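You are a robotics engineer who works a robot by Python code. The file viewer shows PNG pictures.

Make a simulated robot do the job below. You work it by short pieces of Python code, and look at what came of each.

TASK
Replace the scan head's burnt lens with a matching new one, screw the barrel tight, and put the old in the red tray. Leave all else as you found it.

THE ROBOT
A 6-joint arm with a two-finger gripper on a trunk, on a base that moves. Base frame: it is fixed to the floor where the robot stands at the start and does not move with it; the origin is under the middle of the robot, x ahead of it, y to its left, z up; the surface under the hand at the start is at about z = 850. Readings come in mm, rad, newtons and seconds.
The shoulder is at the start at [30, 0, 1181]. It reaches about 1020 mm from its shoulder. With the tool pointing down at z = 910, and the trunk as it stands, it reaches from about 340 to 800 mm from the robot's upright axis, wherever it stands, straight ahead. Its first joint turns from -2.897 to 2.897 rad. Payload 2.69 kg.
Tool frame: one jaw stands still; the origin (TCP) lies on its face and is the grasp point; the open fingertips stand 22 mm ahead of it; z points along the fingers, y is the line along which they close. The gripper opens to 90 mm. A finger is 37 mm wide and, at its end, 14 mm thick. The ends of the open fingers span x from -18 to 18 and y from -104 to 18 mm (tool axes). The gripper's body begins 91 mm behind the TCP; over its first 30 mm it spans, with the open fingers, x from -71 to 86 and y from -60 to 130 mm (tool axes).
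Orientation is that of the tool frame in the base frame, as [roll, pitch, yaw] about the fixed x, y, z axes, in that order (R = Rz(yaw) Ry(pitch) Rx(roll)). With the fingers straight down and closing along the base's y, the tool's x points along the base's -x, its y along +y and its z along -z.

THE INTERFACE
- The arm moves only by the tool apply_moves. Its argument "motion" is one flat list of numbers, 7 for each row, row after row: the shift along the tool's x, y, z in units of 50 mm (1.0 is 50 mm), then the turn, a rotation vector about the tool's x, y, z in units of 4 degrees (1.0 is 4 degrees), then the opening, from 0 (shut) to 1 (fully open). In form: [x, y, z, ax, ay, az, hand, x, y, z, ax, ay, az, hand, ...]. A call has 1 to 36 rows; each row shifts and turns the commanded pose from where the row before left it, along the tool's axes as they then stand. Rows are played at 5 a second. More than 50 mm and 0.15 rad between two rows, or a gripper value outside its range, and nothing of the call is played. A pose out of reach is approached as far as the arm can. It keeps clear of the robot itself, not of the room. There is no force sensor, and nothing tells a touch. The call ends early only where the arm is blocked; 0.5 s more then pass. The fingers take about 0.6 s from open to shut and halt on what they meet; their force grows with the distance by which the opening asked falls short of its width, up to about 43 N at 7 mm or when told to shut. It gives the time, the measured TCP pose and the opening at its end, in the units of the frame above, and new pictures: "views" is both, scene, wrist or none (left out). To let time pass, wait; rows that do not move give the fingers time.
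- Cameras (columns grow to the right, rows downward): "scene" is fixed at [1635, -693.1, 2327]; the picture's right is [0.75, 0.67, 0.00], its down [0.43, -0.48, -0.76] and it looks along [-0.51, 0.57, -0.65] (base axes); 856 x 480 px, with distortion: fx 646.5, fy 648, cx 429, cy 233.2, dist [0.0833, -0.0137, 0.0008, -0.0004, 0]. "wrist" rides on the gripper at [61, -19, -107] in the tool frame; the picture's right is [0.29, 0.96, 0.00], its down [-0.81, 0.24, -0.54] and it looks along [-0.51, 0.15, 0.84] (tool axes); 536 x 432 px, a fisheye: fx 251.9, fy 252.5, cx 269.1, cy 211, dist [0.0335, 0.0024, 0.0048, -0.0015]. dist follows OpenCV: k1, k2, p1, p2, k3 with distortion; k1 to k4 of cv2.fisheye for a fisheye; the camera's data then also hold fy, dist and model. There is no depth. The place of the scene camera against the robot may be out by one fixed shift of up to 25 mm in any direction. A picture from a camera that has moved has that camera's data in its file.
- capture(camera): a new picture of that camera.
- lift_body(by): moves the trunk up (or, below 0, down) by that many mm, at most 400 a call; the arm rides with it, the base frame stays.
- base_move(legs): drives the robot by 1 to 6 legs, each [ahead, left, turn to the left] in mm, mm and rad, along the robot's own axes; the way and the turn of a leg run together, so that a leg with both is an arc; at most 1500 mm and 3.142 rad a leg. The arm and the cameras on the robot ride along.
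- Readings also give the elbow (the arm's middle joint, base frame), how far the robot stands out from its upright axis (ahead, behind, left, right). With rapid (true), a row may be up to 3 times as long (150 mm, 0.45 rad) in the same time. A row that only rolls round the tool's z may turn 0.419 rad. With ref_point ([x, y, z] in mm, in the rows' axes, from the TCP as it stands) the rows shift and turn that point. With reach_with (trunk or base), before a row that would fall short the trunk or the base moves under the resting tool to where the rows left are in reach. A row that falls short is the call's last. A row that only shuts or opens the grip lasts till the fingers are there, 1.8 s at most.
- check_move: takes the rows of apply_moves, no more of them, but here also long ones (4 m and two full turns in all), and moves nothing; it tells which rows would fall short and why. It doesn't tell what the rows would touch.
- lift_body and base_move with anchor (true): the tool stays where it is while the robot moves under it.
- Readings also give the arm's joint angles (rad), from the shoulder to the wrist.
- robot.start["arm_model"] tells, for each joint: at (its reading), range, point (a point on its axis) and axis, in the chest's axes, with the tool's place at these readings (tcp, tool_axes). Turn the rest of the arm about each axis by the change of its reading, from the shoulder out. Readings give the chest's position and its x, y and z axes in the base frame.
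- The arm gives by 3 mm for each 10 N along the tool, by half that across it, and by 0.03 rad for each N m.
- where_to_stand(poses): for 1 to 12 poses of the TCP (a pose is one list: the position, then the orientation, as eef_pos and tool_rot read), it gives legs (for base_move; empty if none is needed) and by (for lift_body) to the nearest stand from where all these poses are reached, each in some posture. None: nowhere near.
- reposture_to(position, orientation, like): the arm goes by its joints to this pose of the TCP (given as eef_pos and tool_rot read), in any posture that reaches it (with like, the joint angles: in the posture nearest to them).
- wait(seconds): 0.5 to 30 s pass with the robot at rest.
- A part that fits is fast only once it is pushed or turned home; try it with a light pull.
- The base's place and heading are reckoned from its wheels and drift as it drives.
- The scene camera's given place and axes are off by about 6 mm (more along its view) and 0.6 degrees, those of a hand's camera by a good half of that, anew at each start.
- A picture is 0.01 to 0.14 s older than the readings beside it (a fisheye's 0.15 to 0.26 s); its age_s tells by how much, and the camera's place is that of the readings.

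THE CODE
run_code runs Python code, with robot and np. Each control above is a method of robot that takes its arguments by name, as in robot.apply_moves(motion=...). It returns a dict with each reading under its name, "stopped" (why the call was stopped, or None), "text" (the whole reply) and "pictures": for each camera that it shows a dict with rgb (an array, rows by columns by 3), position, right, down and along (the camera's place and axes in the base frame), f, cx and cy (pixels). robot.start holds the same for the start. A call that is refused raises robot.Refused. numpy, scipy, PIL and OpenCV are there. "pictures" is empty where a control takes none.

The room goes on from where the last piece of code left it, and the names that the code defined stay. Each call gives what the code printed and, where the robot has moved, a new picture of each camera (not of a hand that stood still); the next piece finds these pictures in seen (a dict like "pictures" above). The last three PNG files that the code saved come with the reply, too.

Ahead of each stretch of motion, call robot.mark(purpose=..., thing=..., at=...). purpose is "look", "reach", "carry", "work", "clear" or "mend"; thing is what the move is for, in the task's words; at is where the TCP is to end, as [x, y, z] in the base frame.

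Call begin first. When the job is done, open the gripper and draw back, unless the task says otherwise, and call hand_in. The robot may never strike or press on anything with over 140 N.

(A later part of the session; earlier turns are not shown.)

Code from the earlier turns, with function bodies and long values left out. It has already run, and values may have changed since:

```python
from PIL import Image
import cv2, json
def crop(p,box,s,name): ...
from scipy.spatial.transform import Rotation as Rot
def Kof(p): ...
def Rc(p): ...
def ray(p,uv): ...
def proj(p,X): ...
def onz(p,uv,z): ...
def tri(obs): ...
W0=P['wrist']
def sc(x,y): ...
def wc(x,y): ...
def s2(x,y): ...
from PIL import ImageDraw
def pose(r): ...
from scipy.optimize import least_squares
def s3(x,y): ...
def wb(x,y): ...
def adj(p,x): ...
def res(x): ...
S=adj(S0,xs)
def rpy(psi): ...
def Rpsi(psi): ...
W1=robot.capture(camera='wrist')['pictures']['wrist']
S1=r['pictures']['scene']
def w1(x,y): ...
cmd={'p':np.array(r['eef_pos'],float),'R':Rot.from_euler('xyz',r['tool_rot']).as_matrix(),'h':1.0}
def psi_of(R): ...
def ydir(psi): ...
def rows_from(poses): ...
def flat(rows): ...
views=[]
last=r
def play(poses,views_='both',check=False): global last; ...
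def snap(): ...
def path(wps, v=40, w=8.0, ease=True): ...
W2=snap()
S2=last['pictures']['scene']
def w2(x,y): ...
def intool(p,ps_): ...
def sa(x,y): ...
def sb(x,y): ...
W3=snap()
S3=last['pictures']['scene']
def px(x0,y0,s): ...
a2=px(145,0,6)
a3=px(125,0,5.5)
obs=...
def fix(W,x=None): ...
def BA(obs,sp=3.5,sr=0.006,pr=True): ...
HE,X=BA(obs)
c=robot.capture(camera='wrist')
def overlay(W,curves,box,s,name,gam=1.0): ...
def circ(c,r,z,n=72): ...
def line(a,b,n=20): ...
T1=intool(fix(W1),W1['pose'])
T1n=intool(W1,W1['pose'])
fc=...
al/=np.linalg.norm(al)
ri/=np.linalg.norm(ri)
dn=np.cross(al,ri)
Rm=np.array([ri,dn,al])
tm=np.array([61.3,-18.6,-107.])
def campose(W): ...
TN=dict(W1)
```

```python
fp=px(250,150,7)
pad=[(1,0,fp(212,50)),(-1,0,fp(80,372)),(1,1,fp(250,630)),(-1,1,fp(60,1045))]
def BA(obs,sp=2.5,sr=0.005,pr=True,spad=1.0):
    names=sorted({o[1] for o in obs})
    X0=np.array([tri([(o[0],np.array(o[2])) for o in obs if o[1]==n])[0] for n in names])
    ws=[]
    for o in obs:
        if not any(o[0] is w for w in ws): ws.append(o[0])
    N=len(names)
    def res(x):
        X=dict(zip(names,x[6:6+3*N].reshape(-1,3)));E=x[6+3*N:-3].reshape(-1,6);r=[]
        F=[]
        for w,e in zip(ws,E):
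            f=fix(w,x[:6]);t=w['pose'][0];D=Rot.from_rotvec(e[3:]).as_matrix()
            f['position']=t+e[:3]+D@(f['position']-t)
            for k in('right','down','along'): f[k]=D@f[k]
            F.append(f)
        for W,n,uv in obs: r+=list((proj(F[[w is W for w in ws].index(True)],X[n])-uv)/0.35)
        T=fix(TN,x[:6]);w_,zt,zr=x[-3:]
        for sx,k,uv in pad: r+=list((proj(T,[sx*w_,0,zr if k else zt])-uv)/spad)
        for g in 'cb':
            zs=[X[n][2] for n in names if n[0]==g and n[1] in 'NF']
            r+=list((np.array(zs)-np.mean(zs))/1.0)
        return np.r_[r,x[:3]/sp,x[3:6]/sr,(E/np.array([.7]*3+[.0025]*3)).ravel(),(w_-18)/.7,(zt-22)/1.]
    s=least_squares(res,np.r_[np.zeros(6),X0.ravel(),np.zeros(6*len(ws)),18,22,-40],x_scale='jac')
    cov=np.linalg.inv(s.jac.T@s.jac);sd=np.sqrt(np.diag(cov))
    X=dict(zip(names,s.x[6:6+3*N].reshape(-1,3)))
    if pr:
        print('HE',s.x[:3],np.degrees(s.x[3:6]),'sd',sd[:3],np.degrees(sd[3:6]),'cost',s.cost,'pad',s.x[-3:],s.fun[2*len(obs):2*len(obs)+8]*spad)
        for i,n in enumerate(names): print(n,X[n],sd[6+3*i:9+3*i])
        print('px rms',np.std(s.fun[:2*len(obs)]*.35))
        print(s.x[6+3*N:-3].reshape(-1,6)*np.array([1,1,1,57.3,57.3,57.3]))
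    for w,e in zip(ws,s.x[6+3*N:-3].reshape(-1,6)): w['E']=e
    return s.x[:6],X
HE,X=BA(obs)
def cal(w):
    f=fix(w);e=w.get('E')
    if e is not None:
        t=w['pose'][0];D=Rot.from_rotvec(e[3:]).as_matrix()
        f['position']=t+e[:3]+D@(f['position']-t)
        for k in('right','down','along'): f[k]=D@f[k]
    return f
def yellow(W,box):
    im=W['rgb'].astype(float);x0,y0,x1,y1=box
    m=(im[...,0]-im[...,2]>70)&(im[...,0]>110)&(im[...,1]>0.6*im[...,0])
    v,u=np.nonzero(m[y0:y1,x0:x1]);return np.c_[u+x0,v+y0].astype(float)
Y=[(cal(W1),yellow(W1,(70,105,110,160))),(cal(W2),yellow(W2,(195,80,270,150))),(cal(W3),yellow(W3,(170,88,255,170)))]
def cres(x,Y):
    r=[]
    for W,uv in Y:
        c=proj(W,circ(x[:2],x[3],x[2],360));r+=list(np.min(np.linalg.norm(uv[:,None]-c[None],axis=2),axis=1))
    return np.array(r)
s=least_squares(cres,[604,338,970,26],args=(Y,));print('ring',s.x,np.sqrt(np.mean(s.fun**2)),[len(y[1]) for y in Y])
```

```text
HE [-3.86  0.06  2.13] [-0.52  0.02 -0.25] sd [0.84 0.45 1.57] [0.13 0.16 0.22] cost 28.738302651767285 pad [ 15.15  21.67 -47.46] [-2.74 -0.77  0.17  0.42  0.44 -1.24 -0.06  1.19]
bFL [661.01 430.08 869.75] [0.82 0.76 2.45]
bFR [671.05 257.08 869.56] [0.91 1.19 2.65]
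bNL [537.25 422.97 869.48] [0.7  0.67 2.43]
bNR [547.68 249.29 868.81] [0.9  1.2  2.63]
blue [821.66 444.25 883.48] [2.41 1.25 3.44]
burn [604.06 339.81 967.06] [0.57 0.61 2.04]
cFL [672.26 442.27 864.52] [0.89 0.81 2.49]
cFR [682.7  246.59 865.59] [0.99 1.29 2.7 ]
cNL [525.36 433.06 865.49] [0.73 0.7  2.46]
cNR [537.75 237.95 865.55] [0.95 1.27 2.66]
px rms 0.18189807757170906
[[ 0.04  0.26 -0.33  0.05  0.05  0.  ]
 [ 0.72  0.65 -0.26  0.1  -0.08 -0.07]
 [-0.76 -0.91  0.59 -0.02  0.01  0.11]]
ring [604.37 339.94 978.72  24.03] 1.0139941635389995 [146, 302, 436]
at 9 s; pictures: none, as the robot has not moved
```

```python
Cb=np.array([604.3,339.8])
print('boxtop',tri([(cal(W1),w1(648,866)),(cal(W2),a2(965,620)),(cal(W3),a3(310,240))]))
print('boxtop',tri([(cal(W1),w1(658,325)),(cal(W2),a2(540,222)),(cal(W3),a3(125,810))]))
print('boxtop',tri([(cal(W1),w1(152,298)),(cal(W3),a3(715,1050))]))
cv=[(circ(Cb,24,978.7),'red'),(circ(Cb,26.5,974),'cyan'),(circ(Cb,26.5,950),'lime'),(circ(Cb,21,992),'white')]
overlay(cal(W1),cv,(60,95,130,165),13,'a.png',.5)
overlay(cal(W3),cv,(165,80,260,175),10,'b.png',.5)
overlay(cal(W2),cv,(190,75,275,155),11,'c.png',.5)
```

```text
boxtop (array([648.52, 395.88, 937.87]), [array([ 0. , -0.5]), array([0.6, 0.8]), array([-0.4,  0.3])])
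boxtop (array([553.42, 390.39, 937.88]), [array([0.2, 0.7]), array([-0.9, -0.5]), array([0.3, 0. ])])
boxtop (array([560.82, 283.11, 939.13]), [array([-0.2, -0.2]), array([-0.1, -0.4])])
at 9 s; pictures: a.png, b.png, c.png
```

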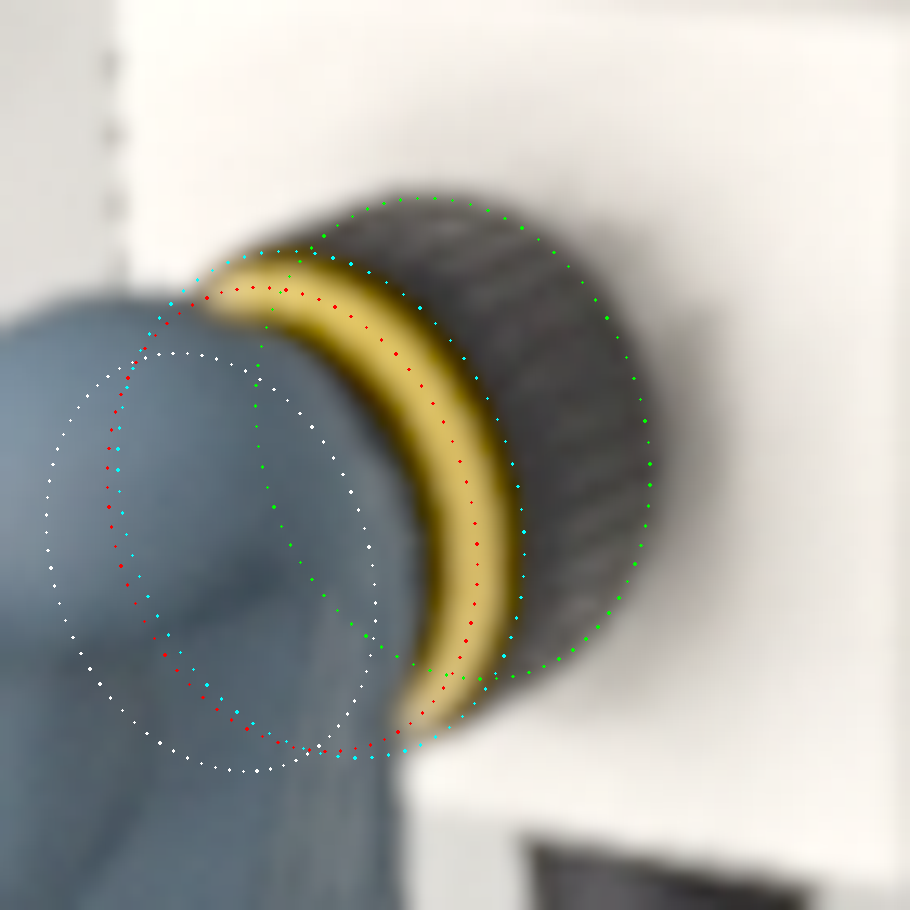

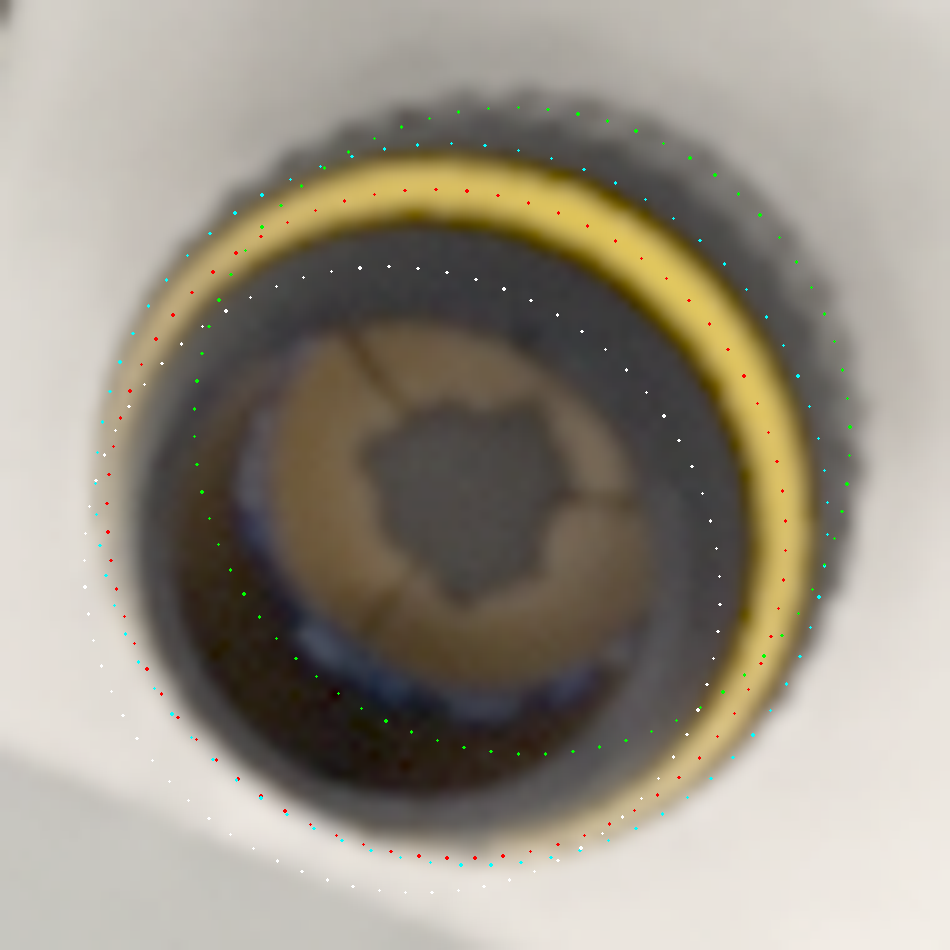

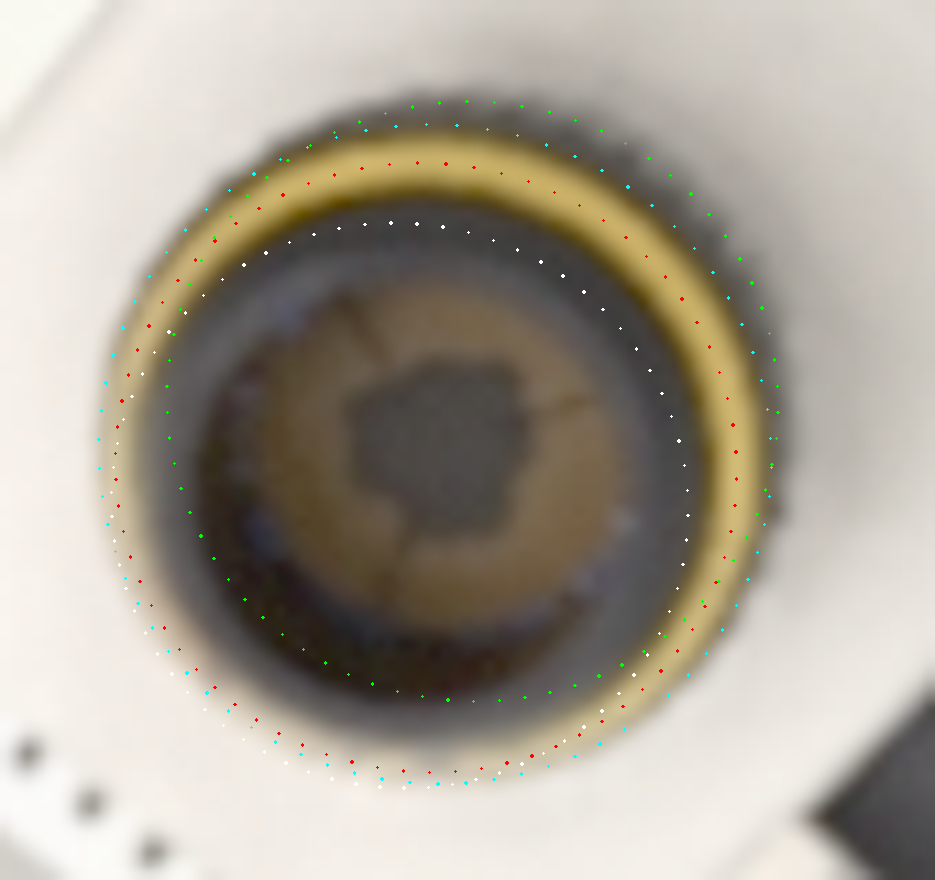

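```python
T=fix(TN)
def onx(p,uv,x):
    d=ray(p,uv);return p['position']+d*(x-p['position'][0])/d[0]
g=(255*(W2['rgb']/255.)**.5).astype(np.uint8)
crop(g,(0,105,130,390),4,'a.png')
print(onx(T,(197/2.5,428/2.5),15),onx(T,(217/2.5,570/2.5),-15),onx(T,(205/2.5,320/2.5),15),onx(T,(229/2.5,450/2.5),-15))
for x in (18,22,26): print('pivot',onx(T,(50,312),x))
crop(S2,(365,165,435,245),13,'b.png')
```

```text
[ 15.   -70.56 -39.94] [-15.   -74.68 -34.06] [ 15.   -96.48  -3.56] [-15.   -94.69   0.86]
pivot [ 18.   -44.29 -88.17]
pivot [ 22.   -41.68 -89.87]
pivot [ 26.   -39.07 -91.56]
at 9 s; pictures: a.png, b.png
```

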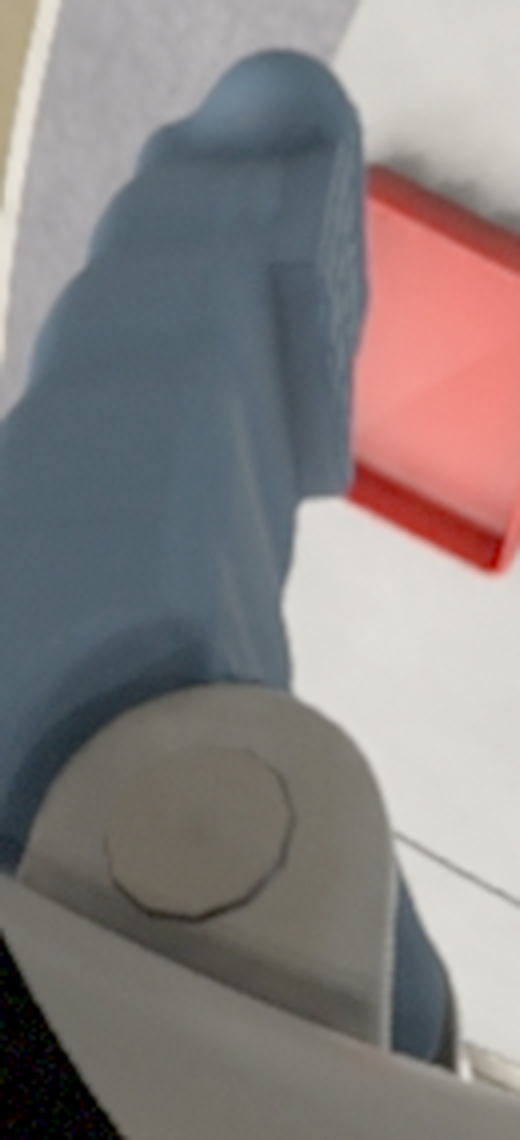

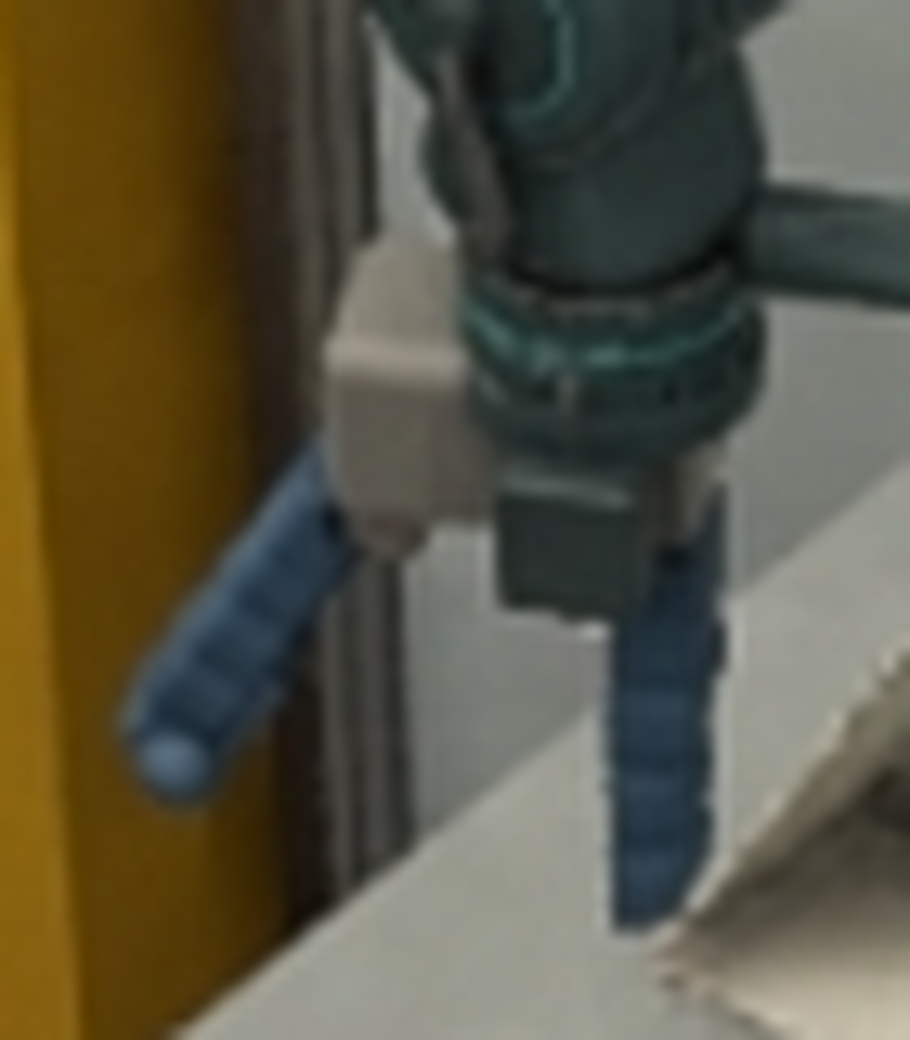

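```python
cw1,cw2,cw3=cal(W1),cal(W2),cal(W3)
print('base front corner',tri([(cw1,(590/2.5,176/2.5)),(cw3,(0,0))])[0] if 0 else onz(cw1,(590/2.5,176/2.5),858))
print('base back corner',onz(cw2,(388,59),857))
print('top corner',tri([(cw1,(425/2.5,699/2.5)),(fix(W0),wb(810,88))]))
# near edge: plane from W1, rays from W3
d1=ray(cw1,(590/2.5,176/2.5));d2=ray(cw1,(425/2.5,699/2.5));n=np.cross(d1,d2);n/=np.linalg.norm(n)
for uv in [(2,88.5),(30,102),(58,116)]:
    d=ray(cw3,uv);print(cw3['position']+d*((cw1['position']-cw3['position'])@n)/(d@n))
for z in (1050,1080,1110,1120):
    print(z,onz(cw1,(425/2.5,699/2.5),z))
# housing outline, projected into the three scene views
def box3(x0,x1,y0,y1,z0,z1):
    c=np.array([[x,y,z] for x in(x0,x1) for y in(y0,y1) for z in(z0,z1)]);L=[]
    for i in range(8):
        for j in range(i):
            if (c[i]!=c[j]).sum()==1: L.append(line(c[i],c[j],12))
    return np.vstack(L)
ims=[]
for Sx,W in((S1,W1),(S2,W2),(S3,W3)):
    q=intool(S,W['pose']);q['rgb']=Sx['rgb'];u=proj(q,[-30,100,-130]).astype(int)
    ims.append(overlay(q,[(box3(-71,0,95,130,-160,-95),'red'),(line([0,7,22],[0,7,-200]),'cyan')],(u[0]-35,u[1]-40,u[0]+35,u[1]+60),7,'a.png'))
im=Image.new('RGB',(490*3,700));[im.paste(x,(490*i,0)) for i,x in enumerate(ims)];im.save('a.png')
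```

```text
base front corner [499.47 508.41 858.  ]
base back corner [687.9  523.04 857.  ]
top corner (array([ 645.3 ,  517.86, 1118.67]), [array([ 0.8, -1.8]), array([-0.3,  1. ])])
[579.   513.33 999.79]
[559.45 512.23 965.96]
[533.28 510.85 921.71]
1050 [ 734.08  500.03 1050.  ]
1080 [ 696.4   507.53 1080.  ]
1110 [ 658.72  515.04 1110.  ]
1120 [ 646.16  517.54 1120.  ]
at 9 s; pictures: a.png
```

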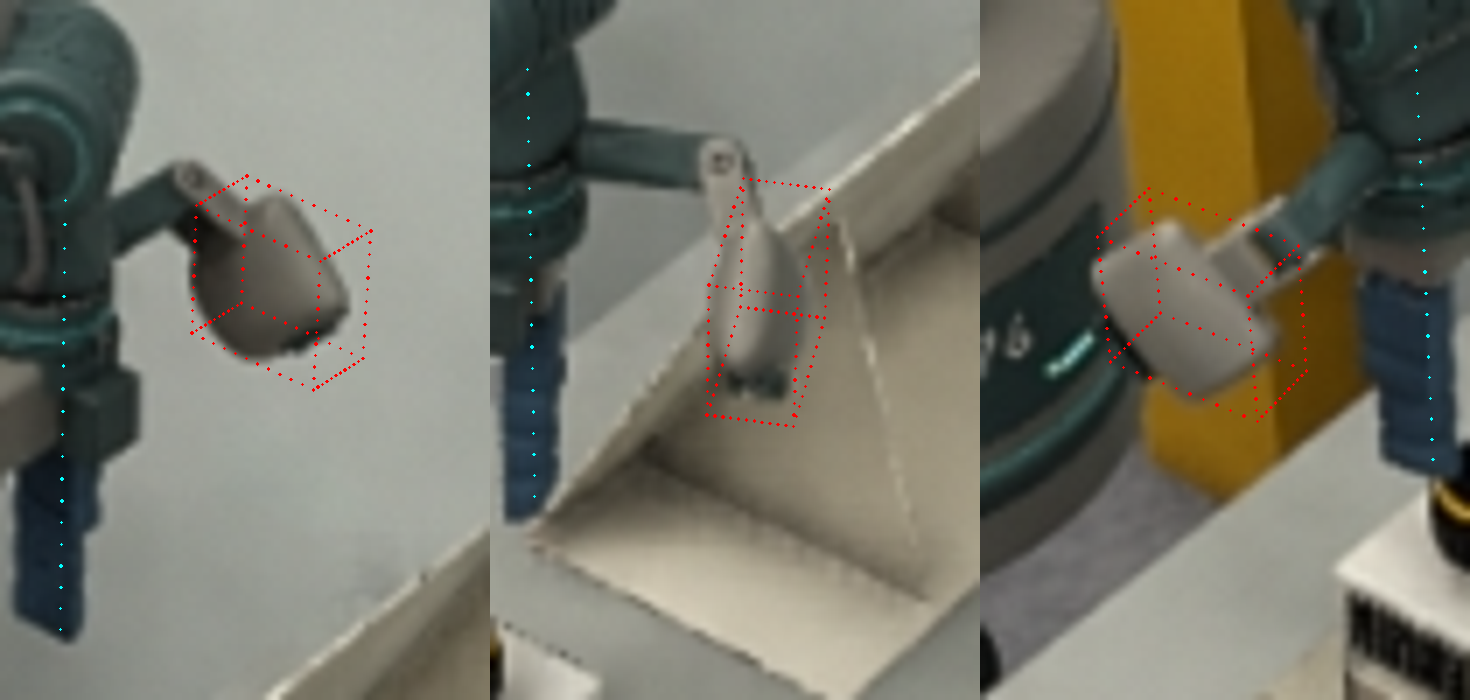

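```python
def snap():
    c=robot.capture(camera='wrist');w=c['pictures']['wrist'];w['pose']=campose(w);w['cmd']=dict(cmd);views.append(w)
    print('campose',w['pose'][0],'err',w['pose'][0]-cmd['p'],np.degrees(Rot.from_matrix(w['pose'][1]@cmd['R'].T).as_rotvec()));return w
C=np.array([604.3,339.8,0])
def at(psi,rad,z,c=None): return (C if c is None else np.array([c[0],c[1],0]))+ydir(psi)*rad+[0,0,z]
robot.mark(purpose='reach',thing='barrel',at=list(at(-82,27,969)))
ps=path([(cmd['p'],-78,1),(at(-82,33,1000),-82,.9),(at(-82,30.5,970),-82,.8)],v=22)
print(len(ps),play(ps,check=True))
play(ps,'scene');W4=snap();S4=last['pictures']['scene']
cv=[(circ(Cb,24,978.7),'red'),(circ(Cb,27,972),'cyan'),(circ(Cb,27,950),'lime')]
overlay(cal(W4),cv,(90,90,340,310),4.5,'a.png',.6);crop(S4,(360,200,450,310),8,'b.png')
```

```text
5 every row is in reach
t 10.0 pos [608.6 311.3 970.1] err [0.06 1.7  0.1 ] psi -81.9 roterr [0.09 0.01 0.14] gap 71.7 q [0.04, 0.511, 0.0, 2.11, 0.002, 0.518, 2.955]
campose [607.81 309.61 971.03] err [-0.73  0.01  1.03] [-0.06  0.1   0.03]
at 10 s; pictures: scene, wrist, a.png, b.png
```

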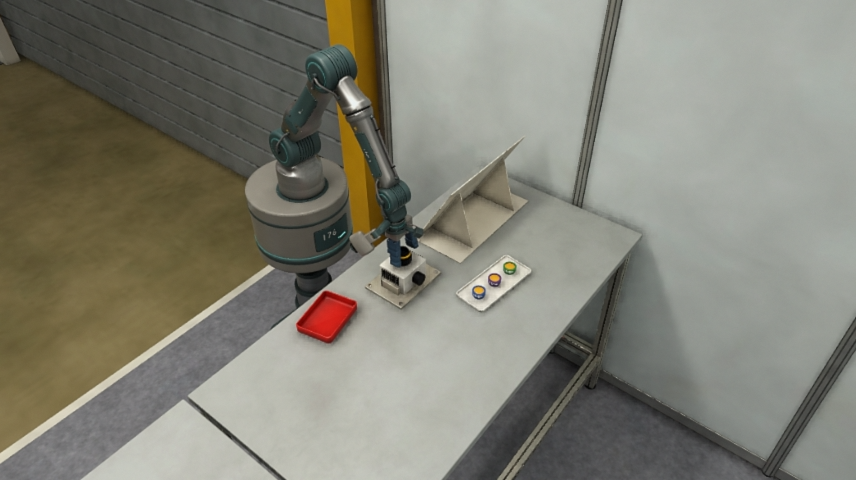

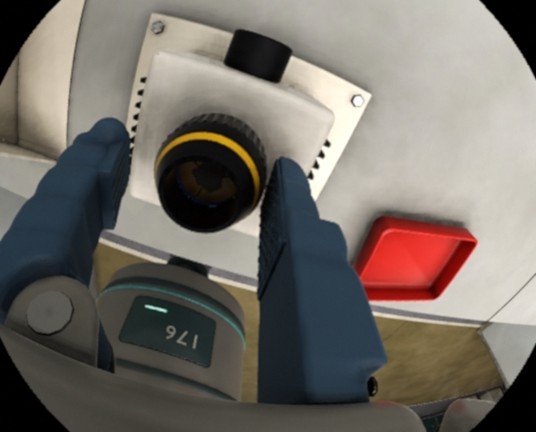

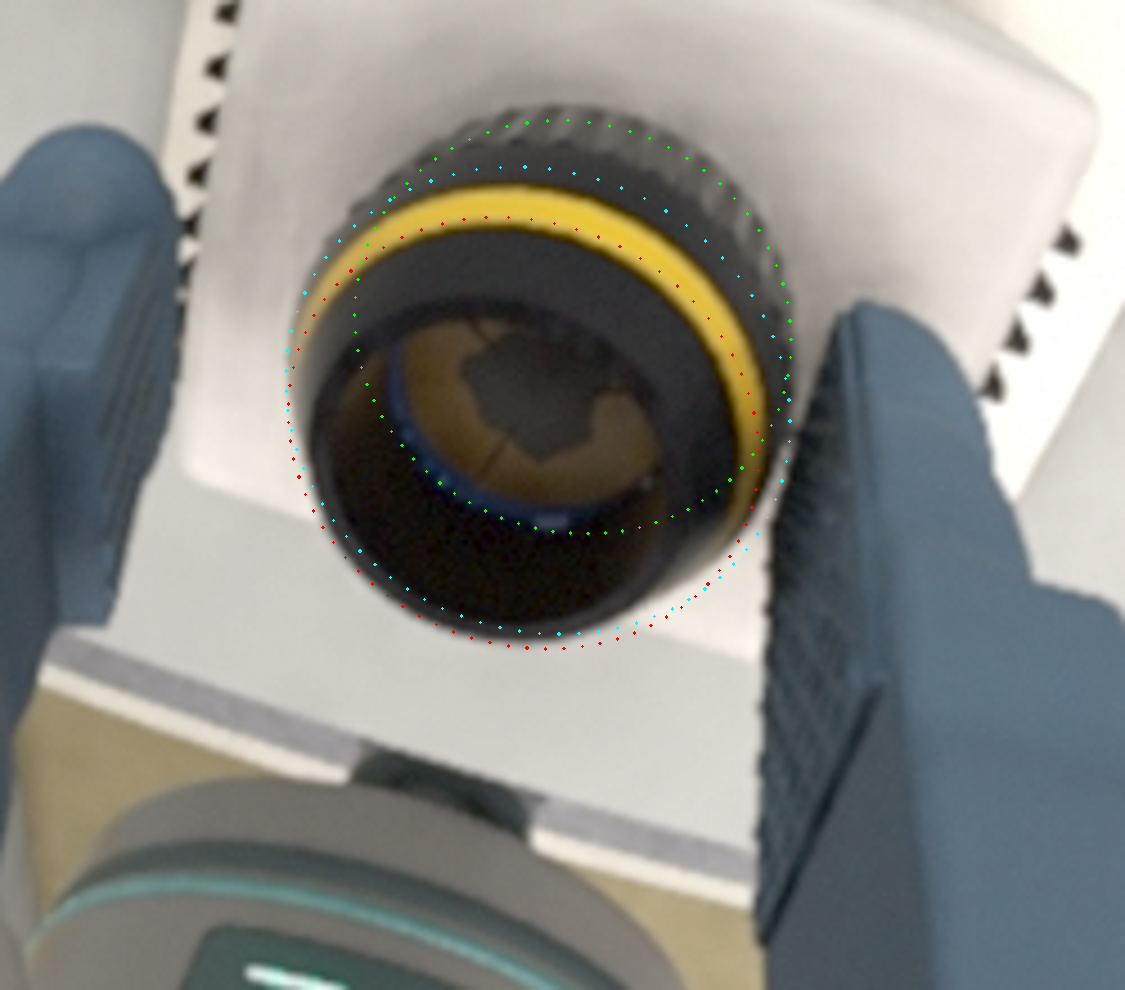

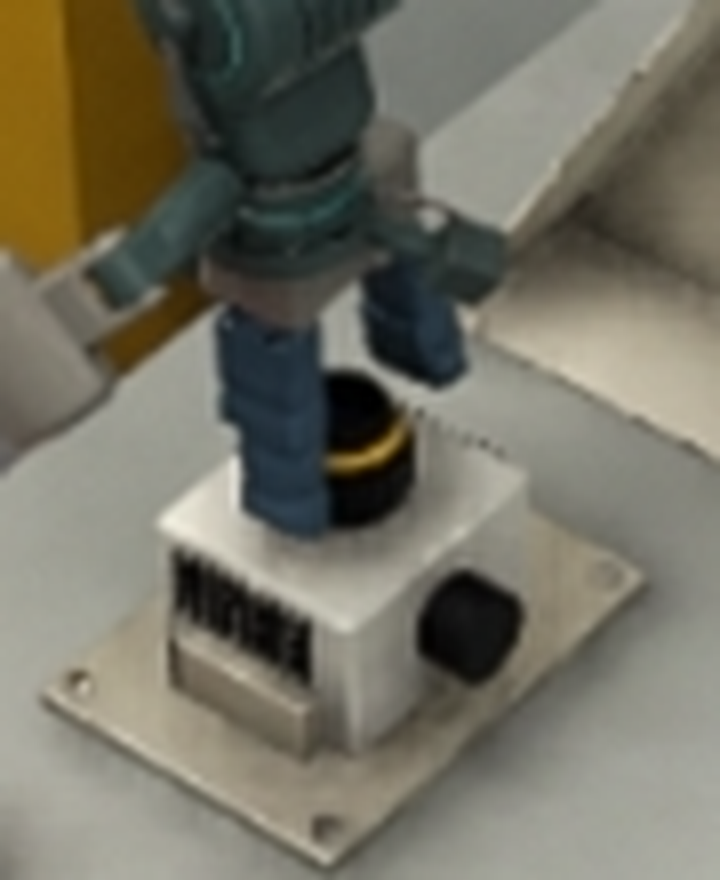

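```python
crop(W4,(130,0,390,140),5,'a.png')
def corner_refine(W,uv,win=4):
    g=cv2.cvtColor(W['rgb'],cv2.COLOR_RGB2GRAY).astype(np.float32)
    return cv2.cornerSubPix(g,np.array([[uv]],np.float32),(win,win),(-1,-1),(3,50,0.01))[0,0]
for n in X: print(n,proj(cal(W4),X[n]),(proj(cal(W4),X[n])+.5-[130,0])*5)
```

```text
bFL [156.72  27.01] [136.08 137.56]
bFR [358.16 102.04] [1143.32  512.68]
bNL [128.59 162.73] [ -4.54 816.16]
bNR [297.42 218.22] [ 839.59 1093.62]
blue [ 224.55 -154.81] [ 475.26 -771.56]
burn [209.06 179.56] [397.79 900.28]
cFL [151.18  11.13] [108.38  58.15]
cFR [373.11  95.88] [1218.07  481.88]
cNL [120.   168.15] [-47.49 843.26]
cNR [302.04 227.42] [ 862.71 1139.58]
at 10 s; pictures: a.png
```

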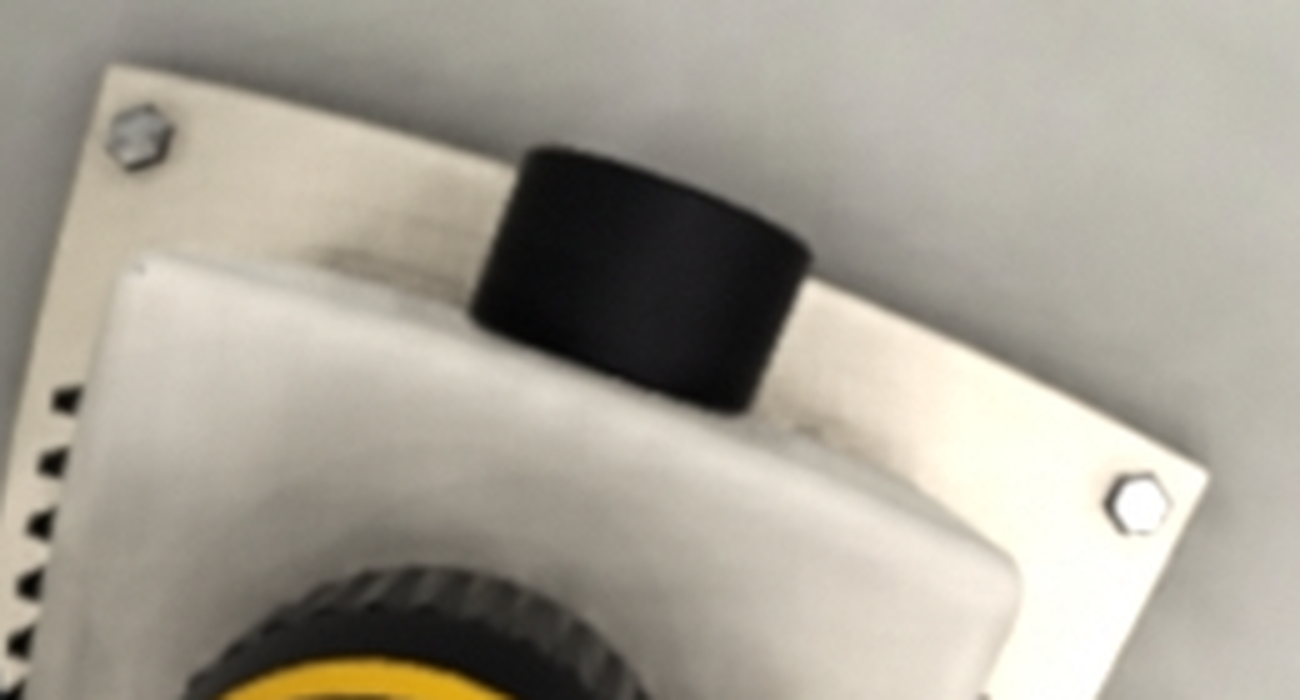

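```python
a4=px(130,0,5)
obs+=[(W4,'cFL',a4(108,64)),(W4,'bFL',a4(139,138)),(W4,'cFR',a4(1211,472)),(W4,'bFR',a4(1138,503))]
import inspect
def BA(obs,sp=2.5,sr=0.005,pr=True,spad=1.0):
    names=sorted({o[1] for o in obs})
    X0=np.array([tri([(o[0],np.array(o[2])) for o in obs if o[1]==n])[0] for n in names])
    ws=[]
    for o in obs:
        if not any(o[0] is w for w in ws): ws.append(o[0])
    N=len(names)
    def res(x):
        X=dict(zip(names,x[6:6+3*N].reshape(-1,3)));E=x[6+3*N:-3].reshape(-1,6);r=[]
        F=[]
        for w,e in zip(ws,E):
            f=fix(w,x[:6]);t=w['pose'][0];D=Rot.from_rotvec(e[3:]).as_matrix()
            f['position']=t+e[:3]+D@(f['position']-t)
            for k in('right','down','along'): f[k]=D@f[k]
            F.append(f)
        for W,n,uv in obs: r+=list((proj(F[[w is W for w in ws].index(True)],X[n])-uv)/0.35)
        T=fix(TN,x[:6]);w_,zt,zr=x[-3:]
        for sx,k,uv in pad: r+=list((proj(T,[sx*w_,0,zr if k else zt])-uv)/spad)
        for g in 'cb':
            zs=[X[n][2] for n in names if n[0]==g and n[1] in 'NF']
            r+=list((np.array(zs)-np.mean(zs))/1.0)
        return np.r_[r,x[:3]/sp,x[3:6]/sr,(E/np.array([.7]*3+[.0025]*3)).ravel(),(w_-16)/2.,(zt-22)/1.5]
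    s=least_squares(res,np.r_[np.zeros(6),X0.ravel(),np.zeros(6*len(ws)),18,22,-40],x_scale='jac')
    cov=np.linalg.inv(s.jac.T@s.jac);sd=np.sqrt(np.diag(cov))
    X=dict(zip(names,s.x[6:6+3*N].reshape(-1,3)))
    if pr:
        print('HE',s.x[:3],np.degrees(s.x[3:6]),'sd',sd[:3],np.degrees(sd[3:6]),'cost',s.cost,'pad',s.x[-3:],s.fun[2*len(obs):2*len(obs)+8]*spad)
        for i,n in enumerate(names): print(n,X[n],sd[6+3*i:9+3*i])
        print('px rms',np.std(s.fun[:2*len(obs)]*.35))
        print(s.x[6+3*N:-3].reshape(-1,6)*np.array([1,1,1,57.3,57.3,57.3]))
    for w,e in zip(ws,s.x[6+3*N:-3].reshape(-1,6)): w['E']=e
    return s.x[:6],X
HE,X=BA(obs)
Y=[(cal(W1),yellow(W1,(70,105,110,160))),(cal(W2),yellow(W2,(195,80,270,150))),(cal(W3),yellow(W3,(170,88,255,170))),(cal(W4),yellow(W4,(150,120,270,220)))]
s=least_squares(cres,[604,338,970,26],args=(Y,));print('ring',s.x,np.sqrt(np.mean(s.fun**2)),[len(y[1]) for y in Y]);ring=s.x
print('plate centre',np.mean([X[n] for n in('bFL','bFR','bNL','bNR')],0))
Cb=ring[:2]
cv=[(circ(Cb,ring[3],ring[2]),'red'),(circ(Cb,26.5,ring[2]-7),'cyan'),(circ(Cb,27,ring[2]-31),'lime'),(circ(Cb,18.5,ring[2]+12),'white')]
overlay(cal(W4),cv,(140,100,280,240),7,'a.png',.6)
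```

```text
HE [-5.03  0.39  2.84] [-0.52  0.23 -0.19] sd [0.84 0.45 1.67] [0.12 0.15 0.22] cost 24.459491378967655 pad [ 14.54  21.   -47.44] [-3.1  -0.12  0.33 -0.15  0.1  -0.59  0.37  0.59]
bFL [661.26 430.21 866.87] [0.67 0.69 2.17]
bFR [671.45 256.48 866.54] [0.78 1.   2.39]
bNL [536.9  423.04 866.77] [0.63 0.62 2.19]
bNR [547.38 248.52 865.93] [0.85 1.05 2.39]
blue [822.52 444.38 880.49] [2.22 1.2  3.28]
burn [604.15 339.52 966.29] [0.5  0.52 2.08]
cFL [672.14 442.45 862.08] [0.72 0.74 2.19]
cFR [683.13 246.07 862.64] [0.85 1.09 2.42]
cNL [524.96 433.17 862.8 ] [0.67 0.65 2.21]
cNR [537.39 237.2  862.78] [0.9  1.11 2.4 ]
px rms 0.18492500100274945
[[-0.1   0.44 -0.27  0.08  0.05  0.02]
 [ 0.51  0.54 -0.64  0.07 -0.04  0.01]
 [-0.44 -0.76  0.03 -0.05  0.02  0.2 ]
 [ 0.03 -0.23  0.88  0.01 -0.05 -0.22]]
ring [604.3  339.79 977.42  23.9 ] 1.6073386461785943 [146, 302, 436, 851]
plate centre [604.25 339.56 866.53]
at 10 s; pictures: a.png
```

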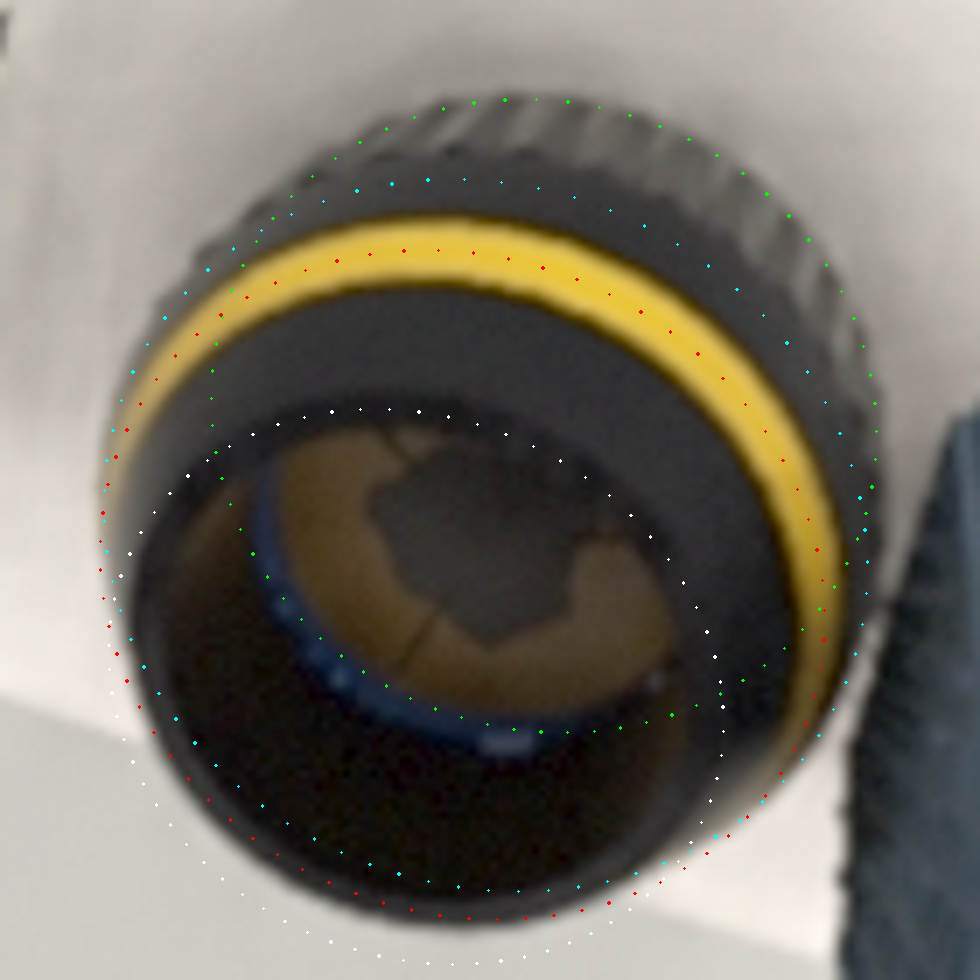

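```python
C=np.array([604.3,339.7,0])
ps=[(at(-82,28.3,968),Rpsi(-82),.72),(at(-82,26.6,967),Rpsi(-82),.64),(at(-82,26.6,967),Rpsi(-82),0)]
play(ps,'none');W5=snap()
cv=[(circ(Cb,ring[3],ring[2]),'red'),(circ(Cb,27,ring[2]-31),'lime')]
overlay(cal(W5),cv,(90,90,340,310),4.5,'a.png',.6)
```

```text
t 11.5 pos [606.7 311.  968.7] err [-1.3  -2.36  1.7 ] psi -81.9 roterr [ 0.11 -0.1   0.14] gap 54.9 q [0.035, 0.513, 0.0, 2.112, 0.002, 0.511, 2.96]
campose [609.06 310.78 969.11] err [ 1.06 -2.58  2.11] [-0.03  0.09  0.1 ]
at 12 s; pictures: scene, wrist, a.png
```

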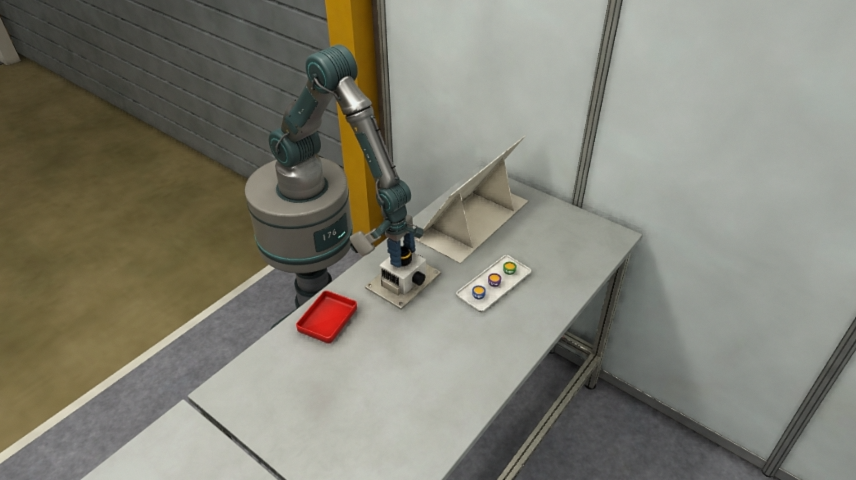

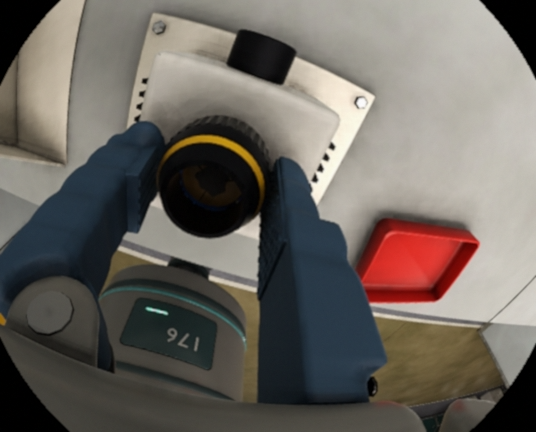

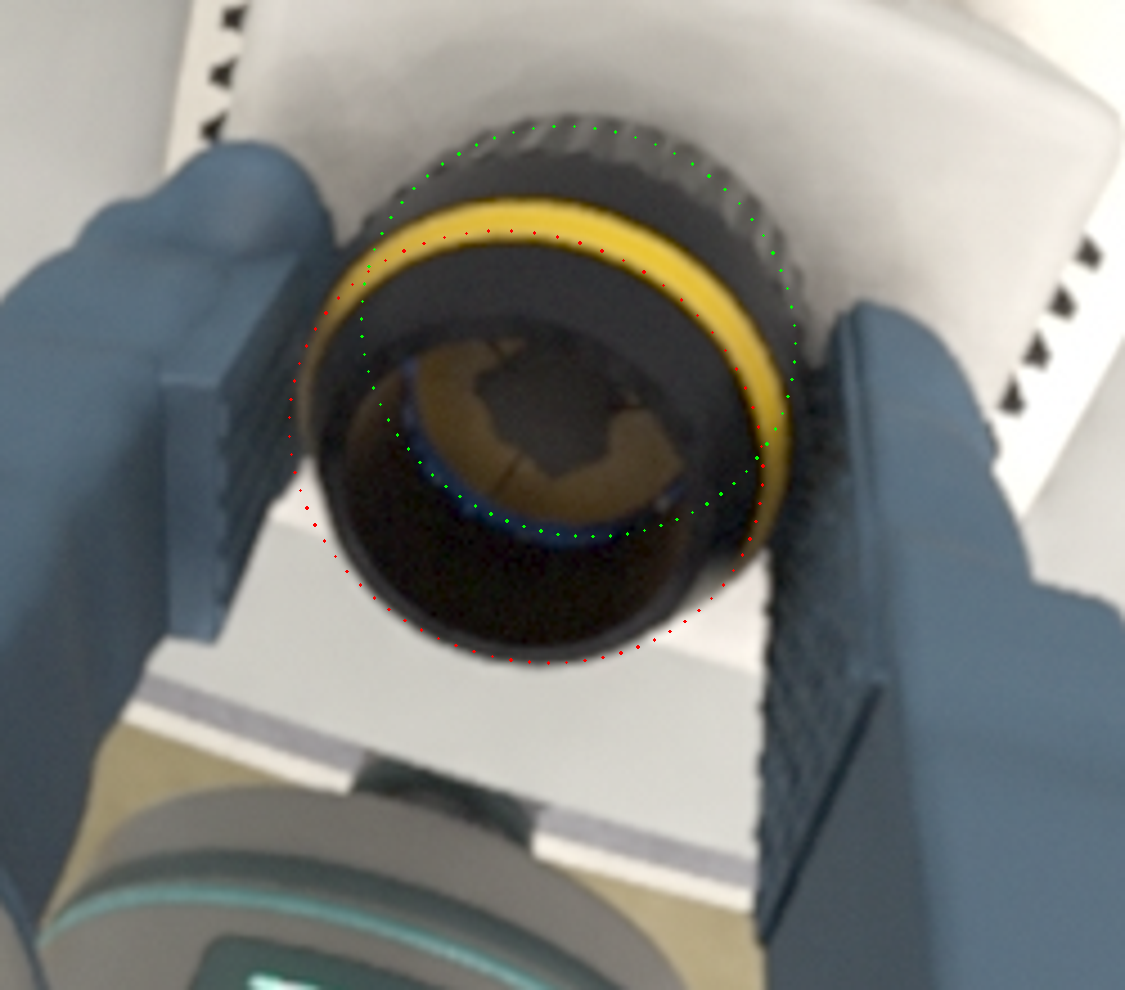

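```python
def ring_tool(W,box=(140,100,285,240),x0=(0,-28,-9),rad=23.9):
    T=fix(TN);uv=yellow(W,box)
    f=lambda x:cres(np.r_[x,rad],[(T,uv)])
    s=least_squares(f,np.array(x0,float));return s.x
print(ring_tool(W4),ring_tool(W5))
def arc(p0_,p1_,r0,r1,z0,z1,h0,h1=None,step=8.2,c=None):
    n=int(np.ceil(abs(p1_-p0_)/step+1));st=np.ones(n);st[0]=st[-1]=.5;u=np.cumsum(st)/st.sum()
    h1=h0 if h1 is None else h1
    return [(at(p0_+(p1_-p0_)*k,r0+(r1-r0)*min(1,4*k),z0+(z1-z0)*k,c),Rpsi(p0_+(p1_-p0_)*k),h0+(h1-h0)*k) for k in u]
ps=arc(-82,84,26.6,28.0,967.5,969.5,0)
print(len(ps),play(ps,check=True))
robot.mark(purpose='work',thing='barrel',at=list(ps[-1][0]))
play(ps,'none');W6=snap();print(ring_tool(W6))
crop((255*(W6['rgb']/255.)**.6).astype(np.uint8),(90,20,380,290),4,'a.png')
```

```text
[  0.36 -30.78  -4.68] [  0.54 -28.41  -7.84]
22 every row is in reach
t 16.4 pos [609.5 365.6 969.2] err [ 2.27 -1.95 -0.3 ] psi 84.2 roterr [ 0.03 -0.    0.24] gap 54.9 q [-0.086, 0.511, 0.0, 2.112, 0.0, 0.515, 0.182]
campose [608.97 366.96 969.04] err [ 1.74 -0.59 -0.46] [ 0.08 -0.11  0.19]
[  0.18 -28.42  -7.65]
at 16 s; pictures: scene, wrist, a.png
```

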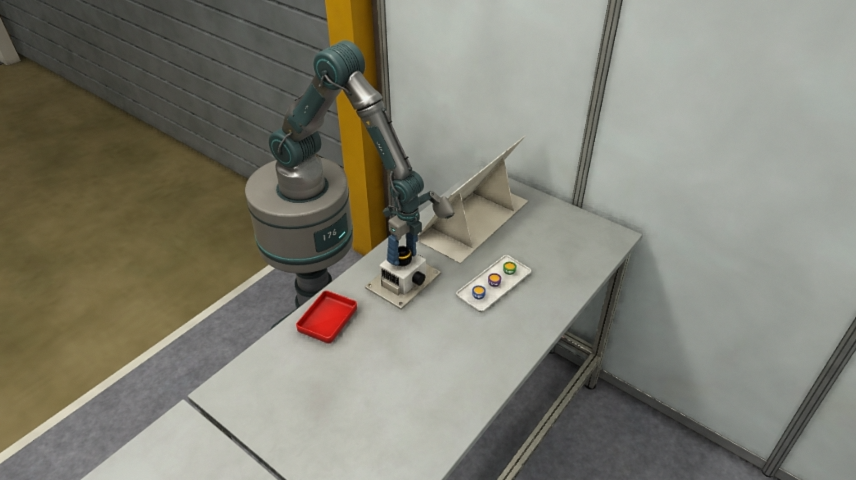

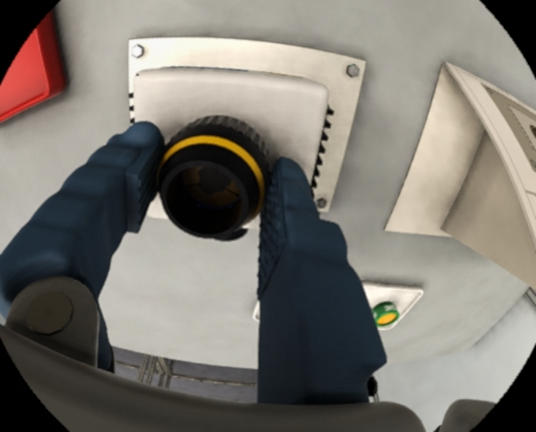

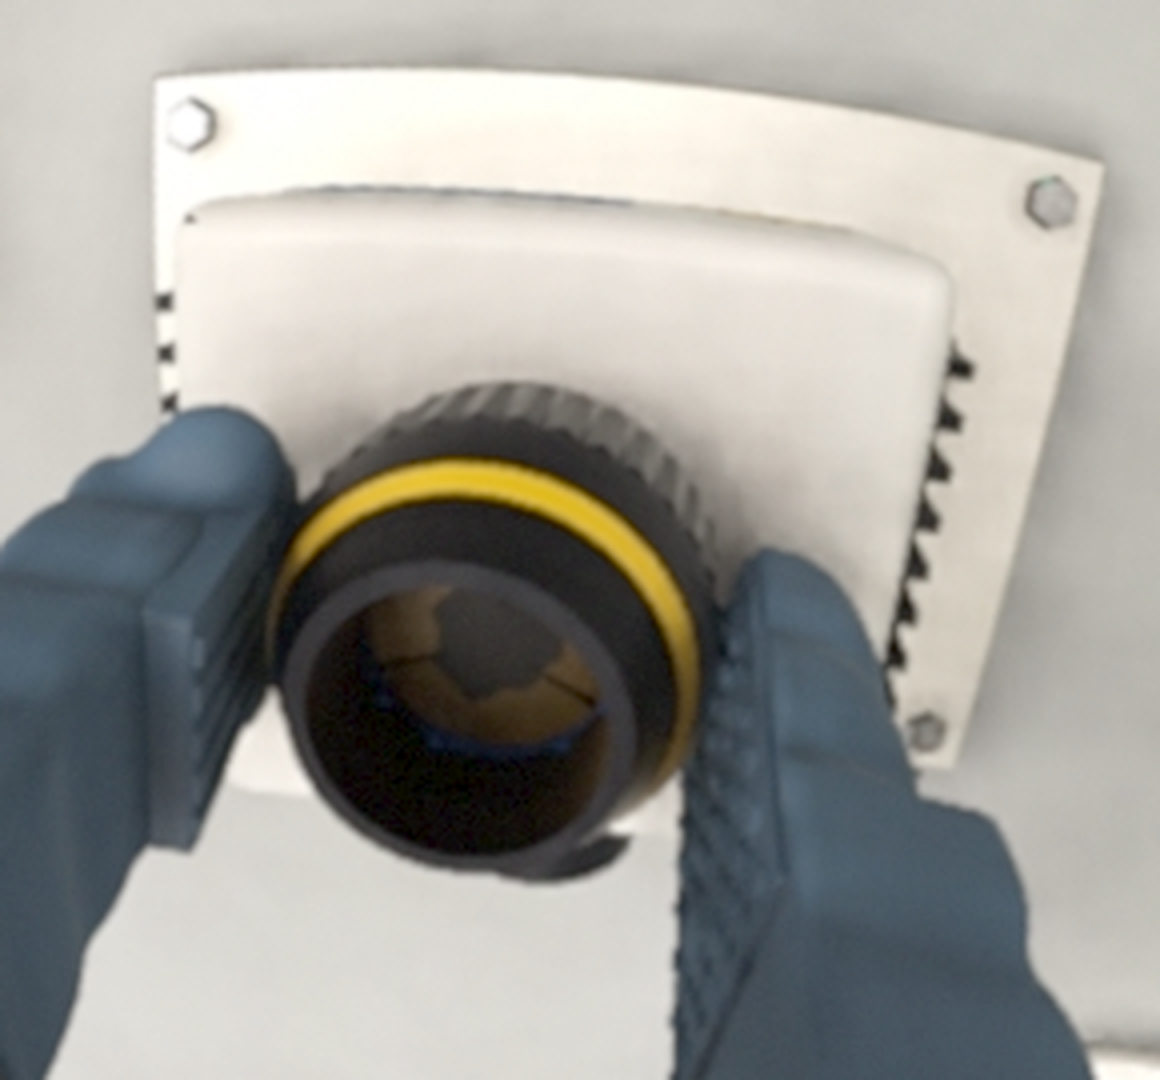

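```python
a6=px(90,20,4)
obs+=[(W6,'cNR',a6(155,77)),(W6,'bNR',a6(190,124)),(W6,'cNL',a6(1106,163)),(W6,'bNL',a6(1050,202)),(W6,'bFL',a6(926,733)),(W6,'cFL',a6(957,770))]
HE,X=BA(obs)
def true_pose(W):
    t,R=W['pose'];e=W.get('E',np.zeros(6));return t+e[:3],Rot.from_rotvec(e[3:]).as_matrix()@R
for W in (W4,W6):
    t,R=true_pose(W);rt=ring_tool(W);print(t,rt,t+R@rt)
Y=[(cal(W1),yellow(W1,(70,105,110,160))),(cal(W2),yellow(W2,(195,80,270,150))),(cal(W3),yellow(W3,(170,88,255,170))),(cal(W4),yellow(W4,(150,120,270,220)))]
s=least_squares(cres,[604,338,970,26],args=(Y,));print('ring',s.x)
print('plate centre',np.mean([X[n] for n in('bFL','bFR','bNL','bNR')],0))
im=Image.new('RGB',(1200,800))
im.paste(crop((255*(W5['rgb']/255.)**.5).astype(np.uint8),(160,105,280,145),10,'a.png'),(0,0));im.paste(crop((255*(W6['rgb']/255.)**.5).astype(np.uint8),(160,105,280,145),10,'a.png'),(0,400));im.save('a.png')
```

```text
HE [-5.12  0.38  2.87] [-0.57  0.27 -0.17] sd [0.7  0.39 1.59] [0.1  0.14 0.21] cost 29.896582431637714 pad [ 14.52  20.99 -47.44] [-3.26 -0.11  0.21 -0.15  0.07 -0.61  0.37  0.61]
bFL [661.36 430.34 865.62] [0.59 0.59 1.91]
bFR [671.76 255.99 865.51] [0.65 0.83 2.16]
bNL [536.79 422.72 865.57] [0.55 0.55 1.93]
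bNR [547.72 247.69 864.84] [0.67 0.91 2.15]
blue [823.19 444.59 879.47] [2.13 1.09 3.12]
burn [604.26 339.33 966.2 ] [0.46 0.45 2.01]
cFL [672.29 442.61 861.33] [0.64 0.64 1.93]
cFR [683.45 245.67 861.94] [0.72 0.91 2.18]
cNL [524.96 433.06 862.13] [0.59 0.59 1.93]
cNR [537.68 236.74 862.  ] [0.72 0.97 2.16]
px rms 0.1918411604006469
[[-0.13  0.43 -0.21  0.04  0.07  0.09]
 [ 0.51  0.32 -0.73  0.03 -0.04  0.09]
 [-0.43 -0.8  -0.06 -0.06 -0.    0.25]
 [ 0.15 -0.26  0.72  0.01 -0.05 -0.17]
 [-0.09  0.32  0.29  0.06  0.01 -0.26]]
[607.96 309.34 971.75] [  0.35 -30.73  -4.61] [604.11 339.83 976.34]
[608.88 367.27 969.32] [  0.13 -28.39  -7.47] [605.74 339.04 976.71]
ring [604.39 339.68 977.16  23.88]
plate centre [604.41 339.18 865.39]
at 16 s; pictures: a.png
```

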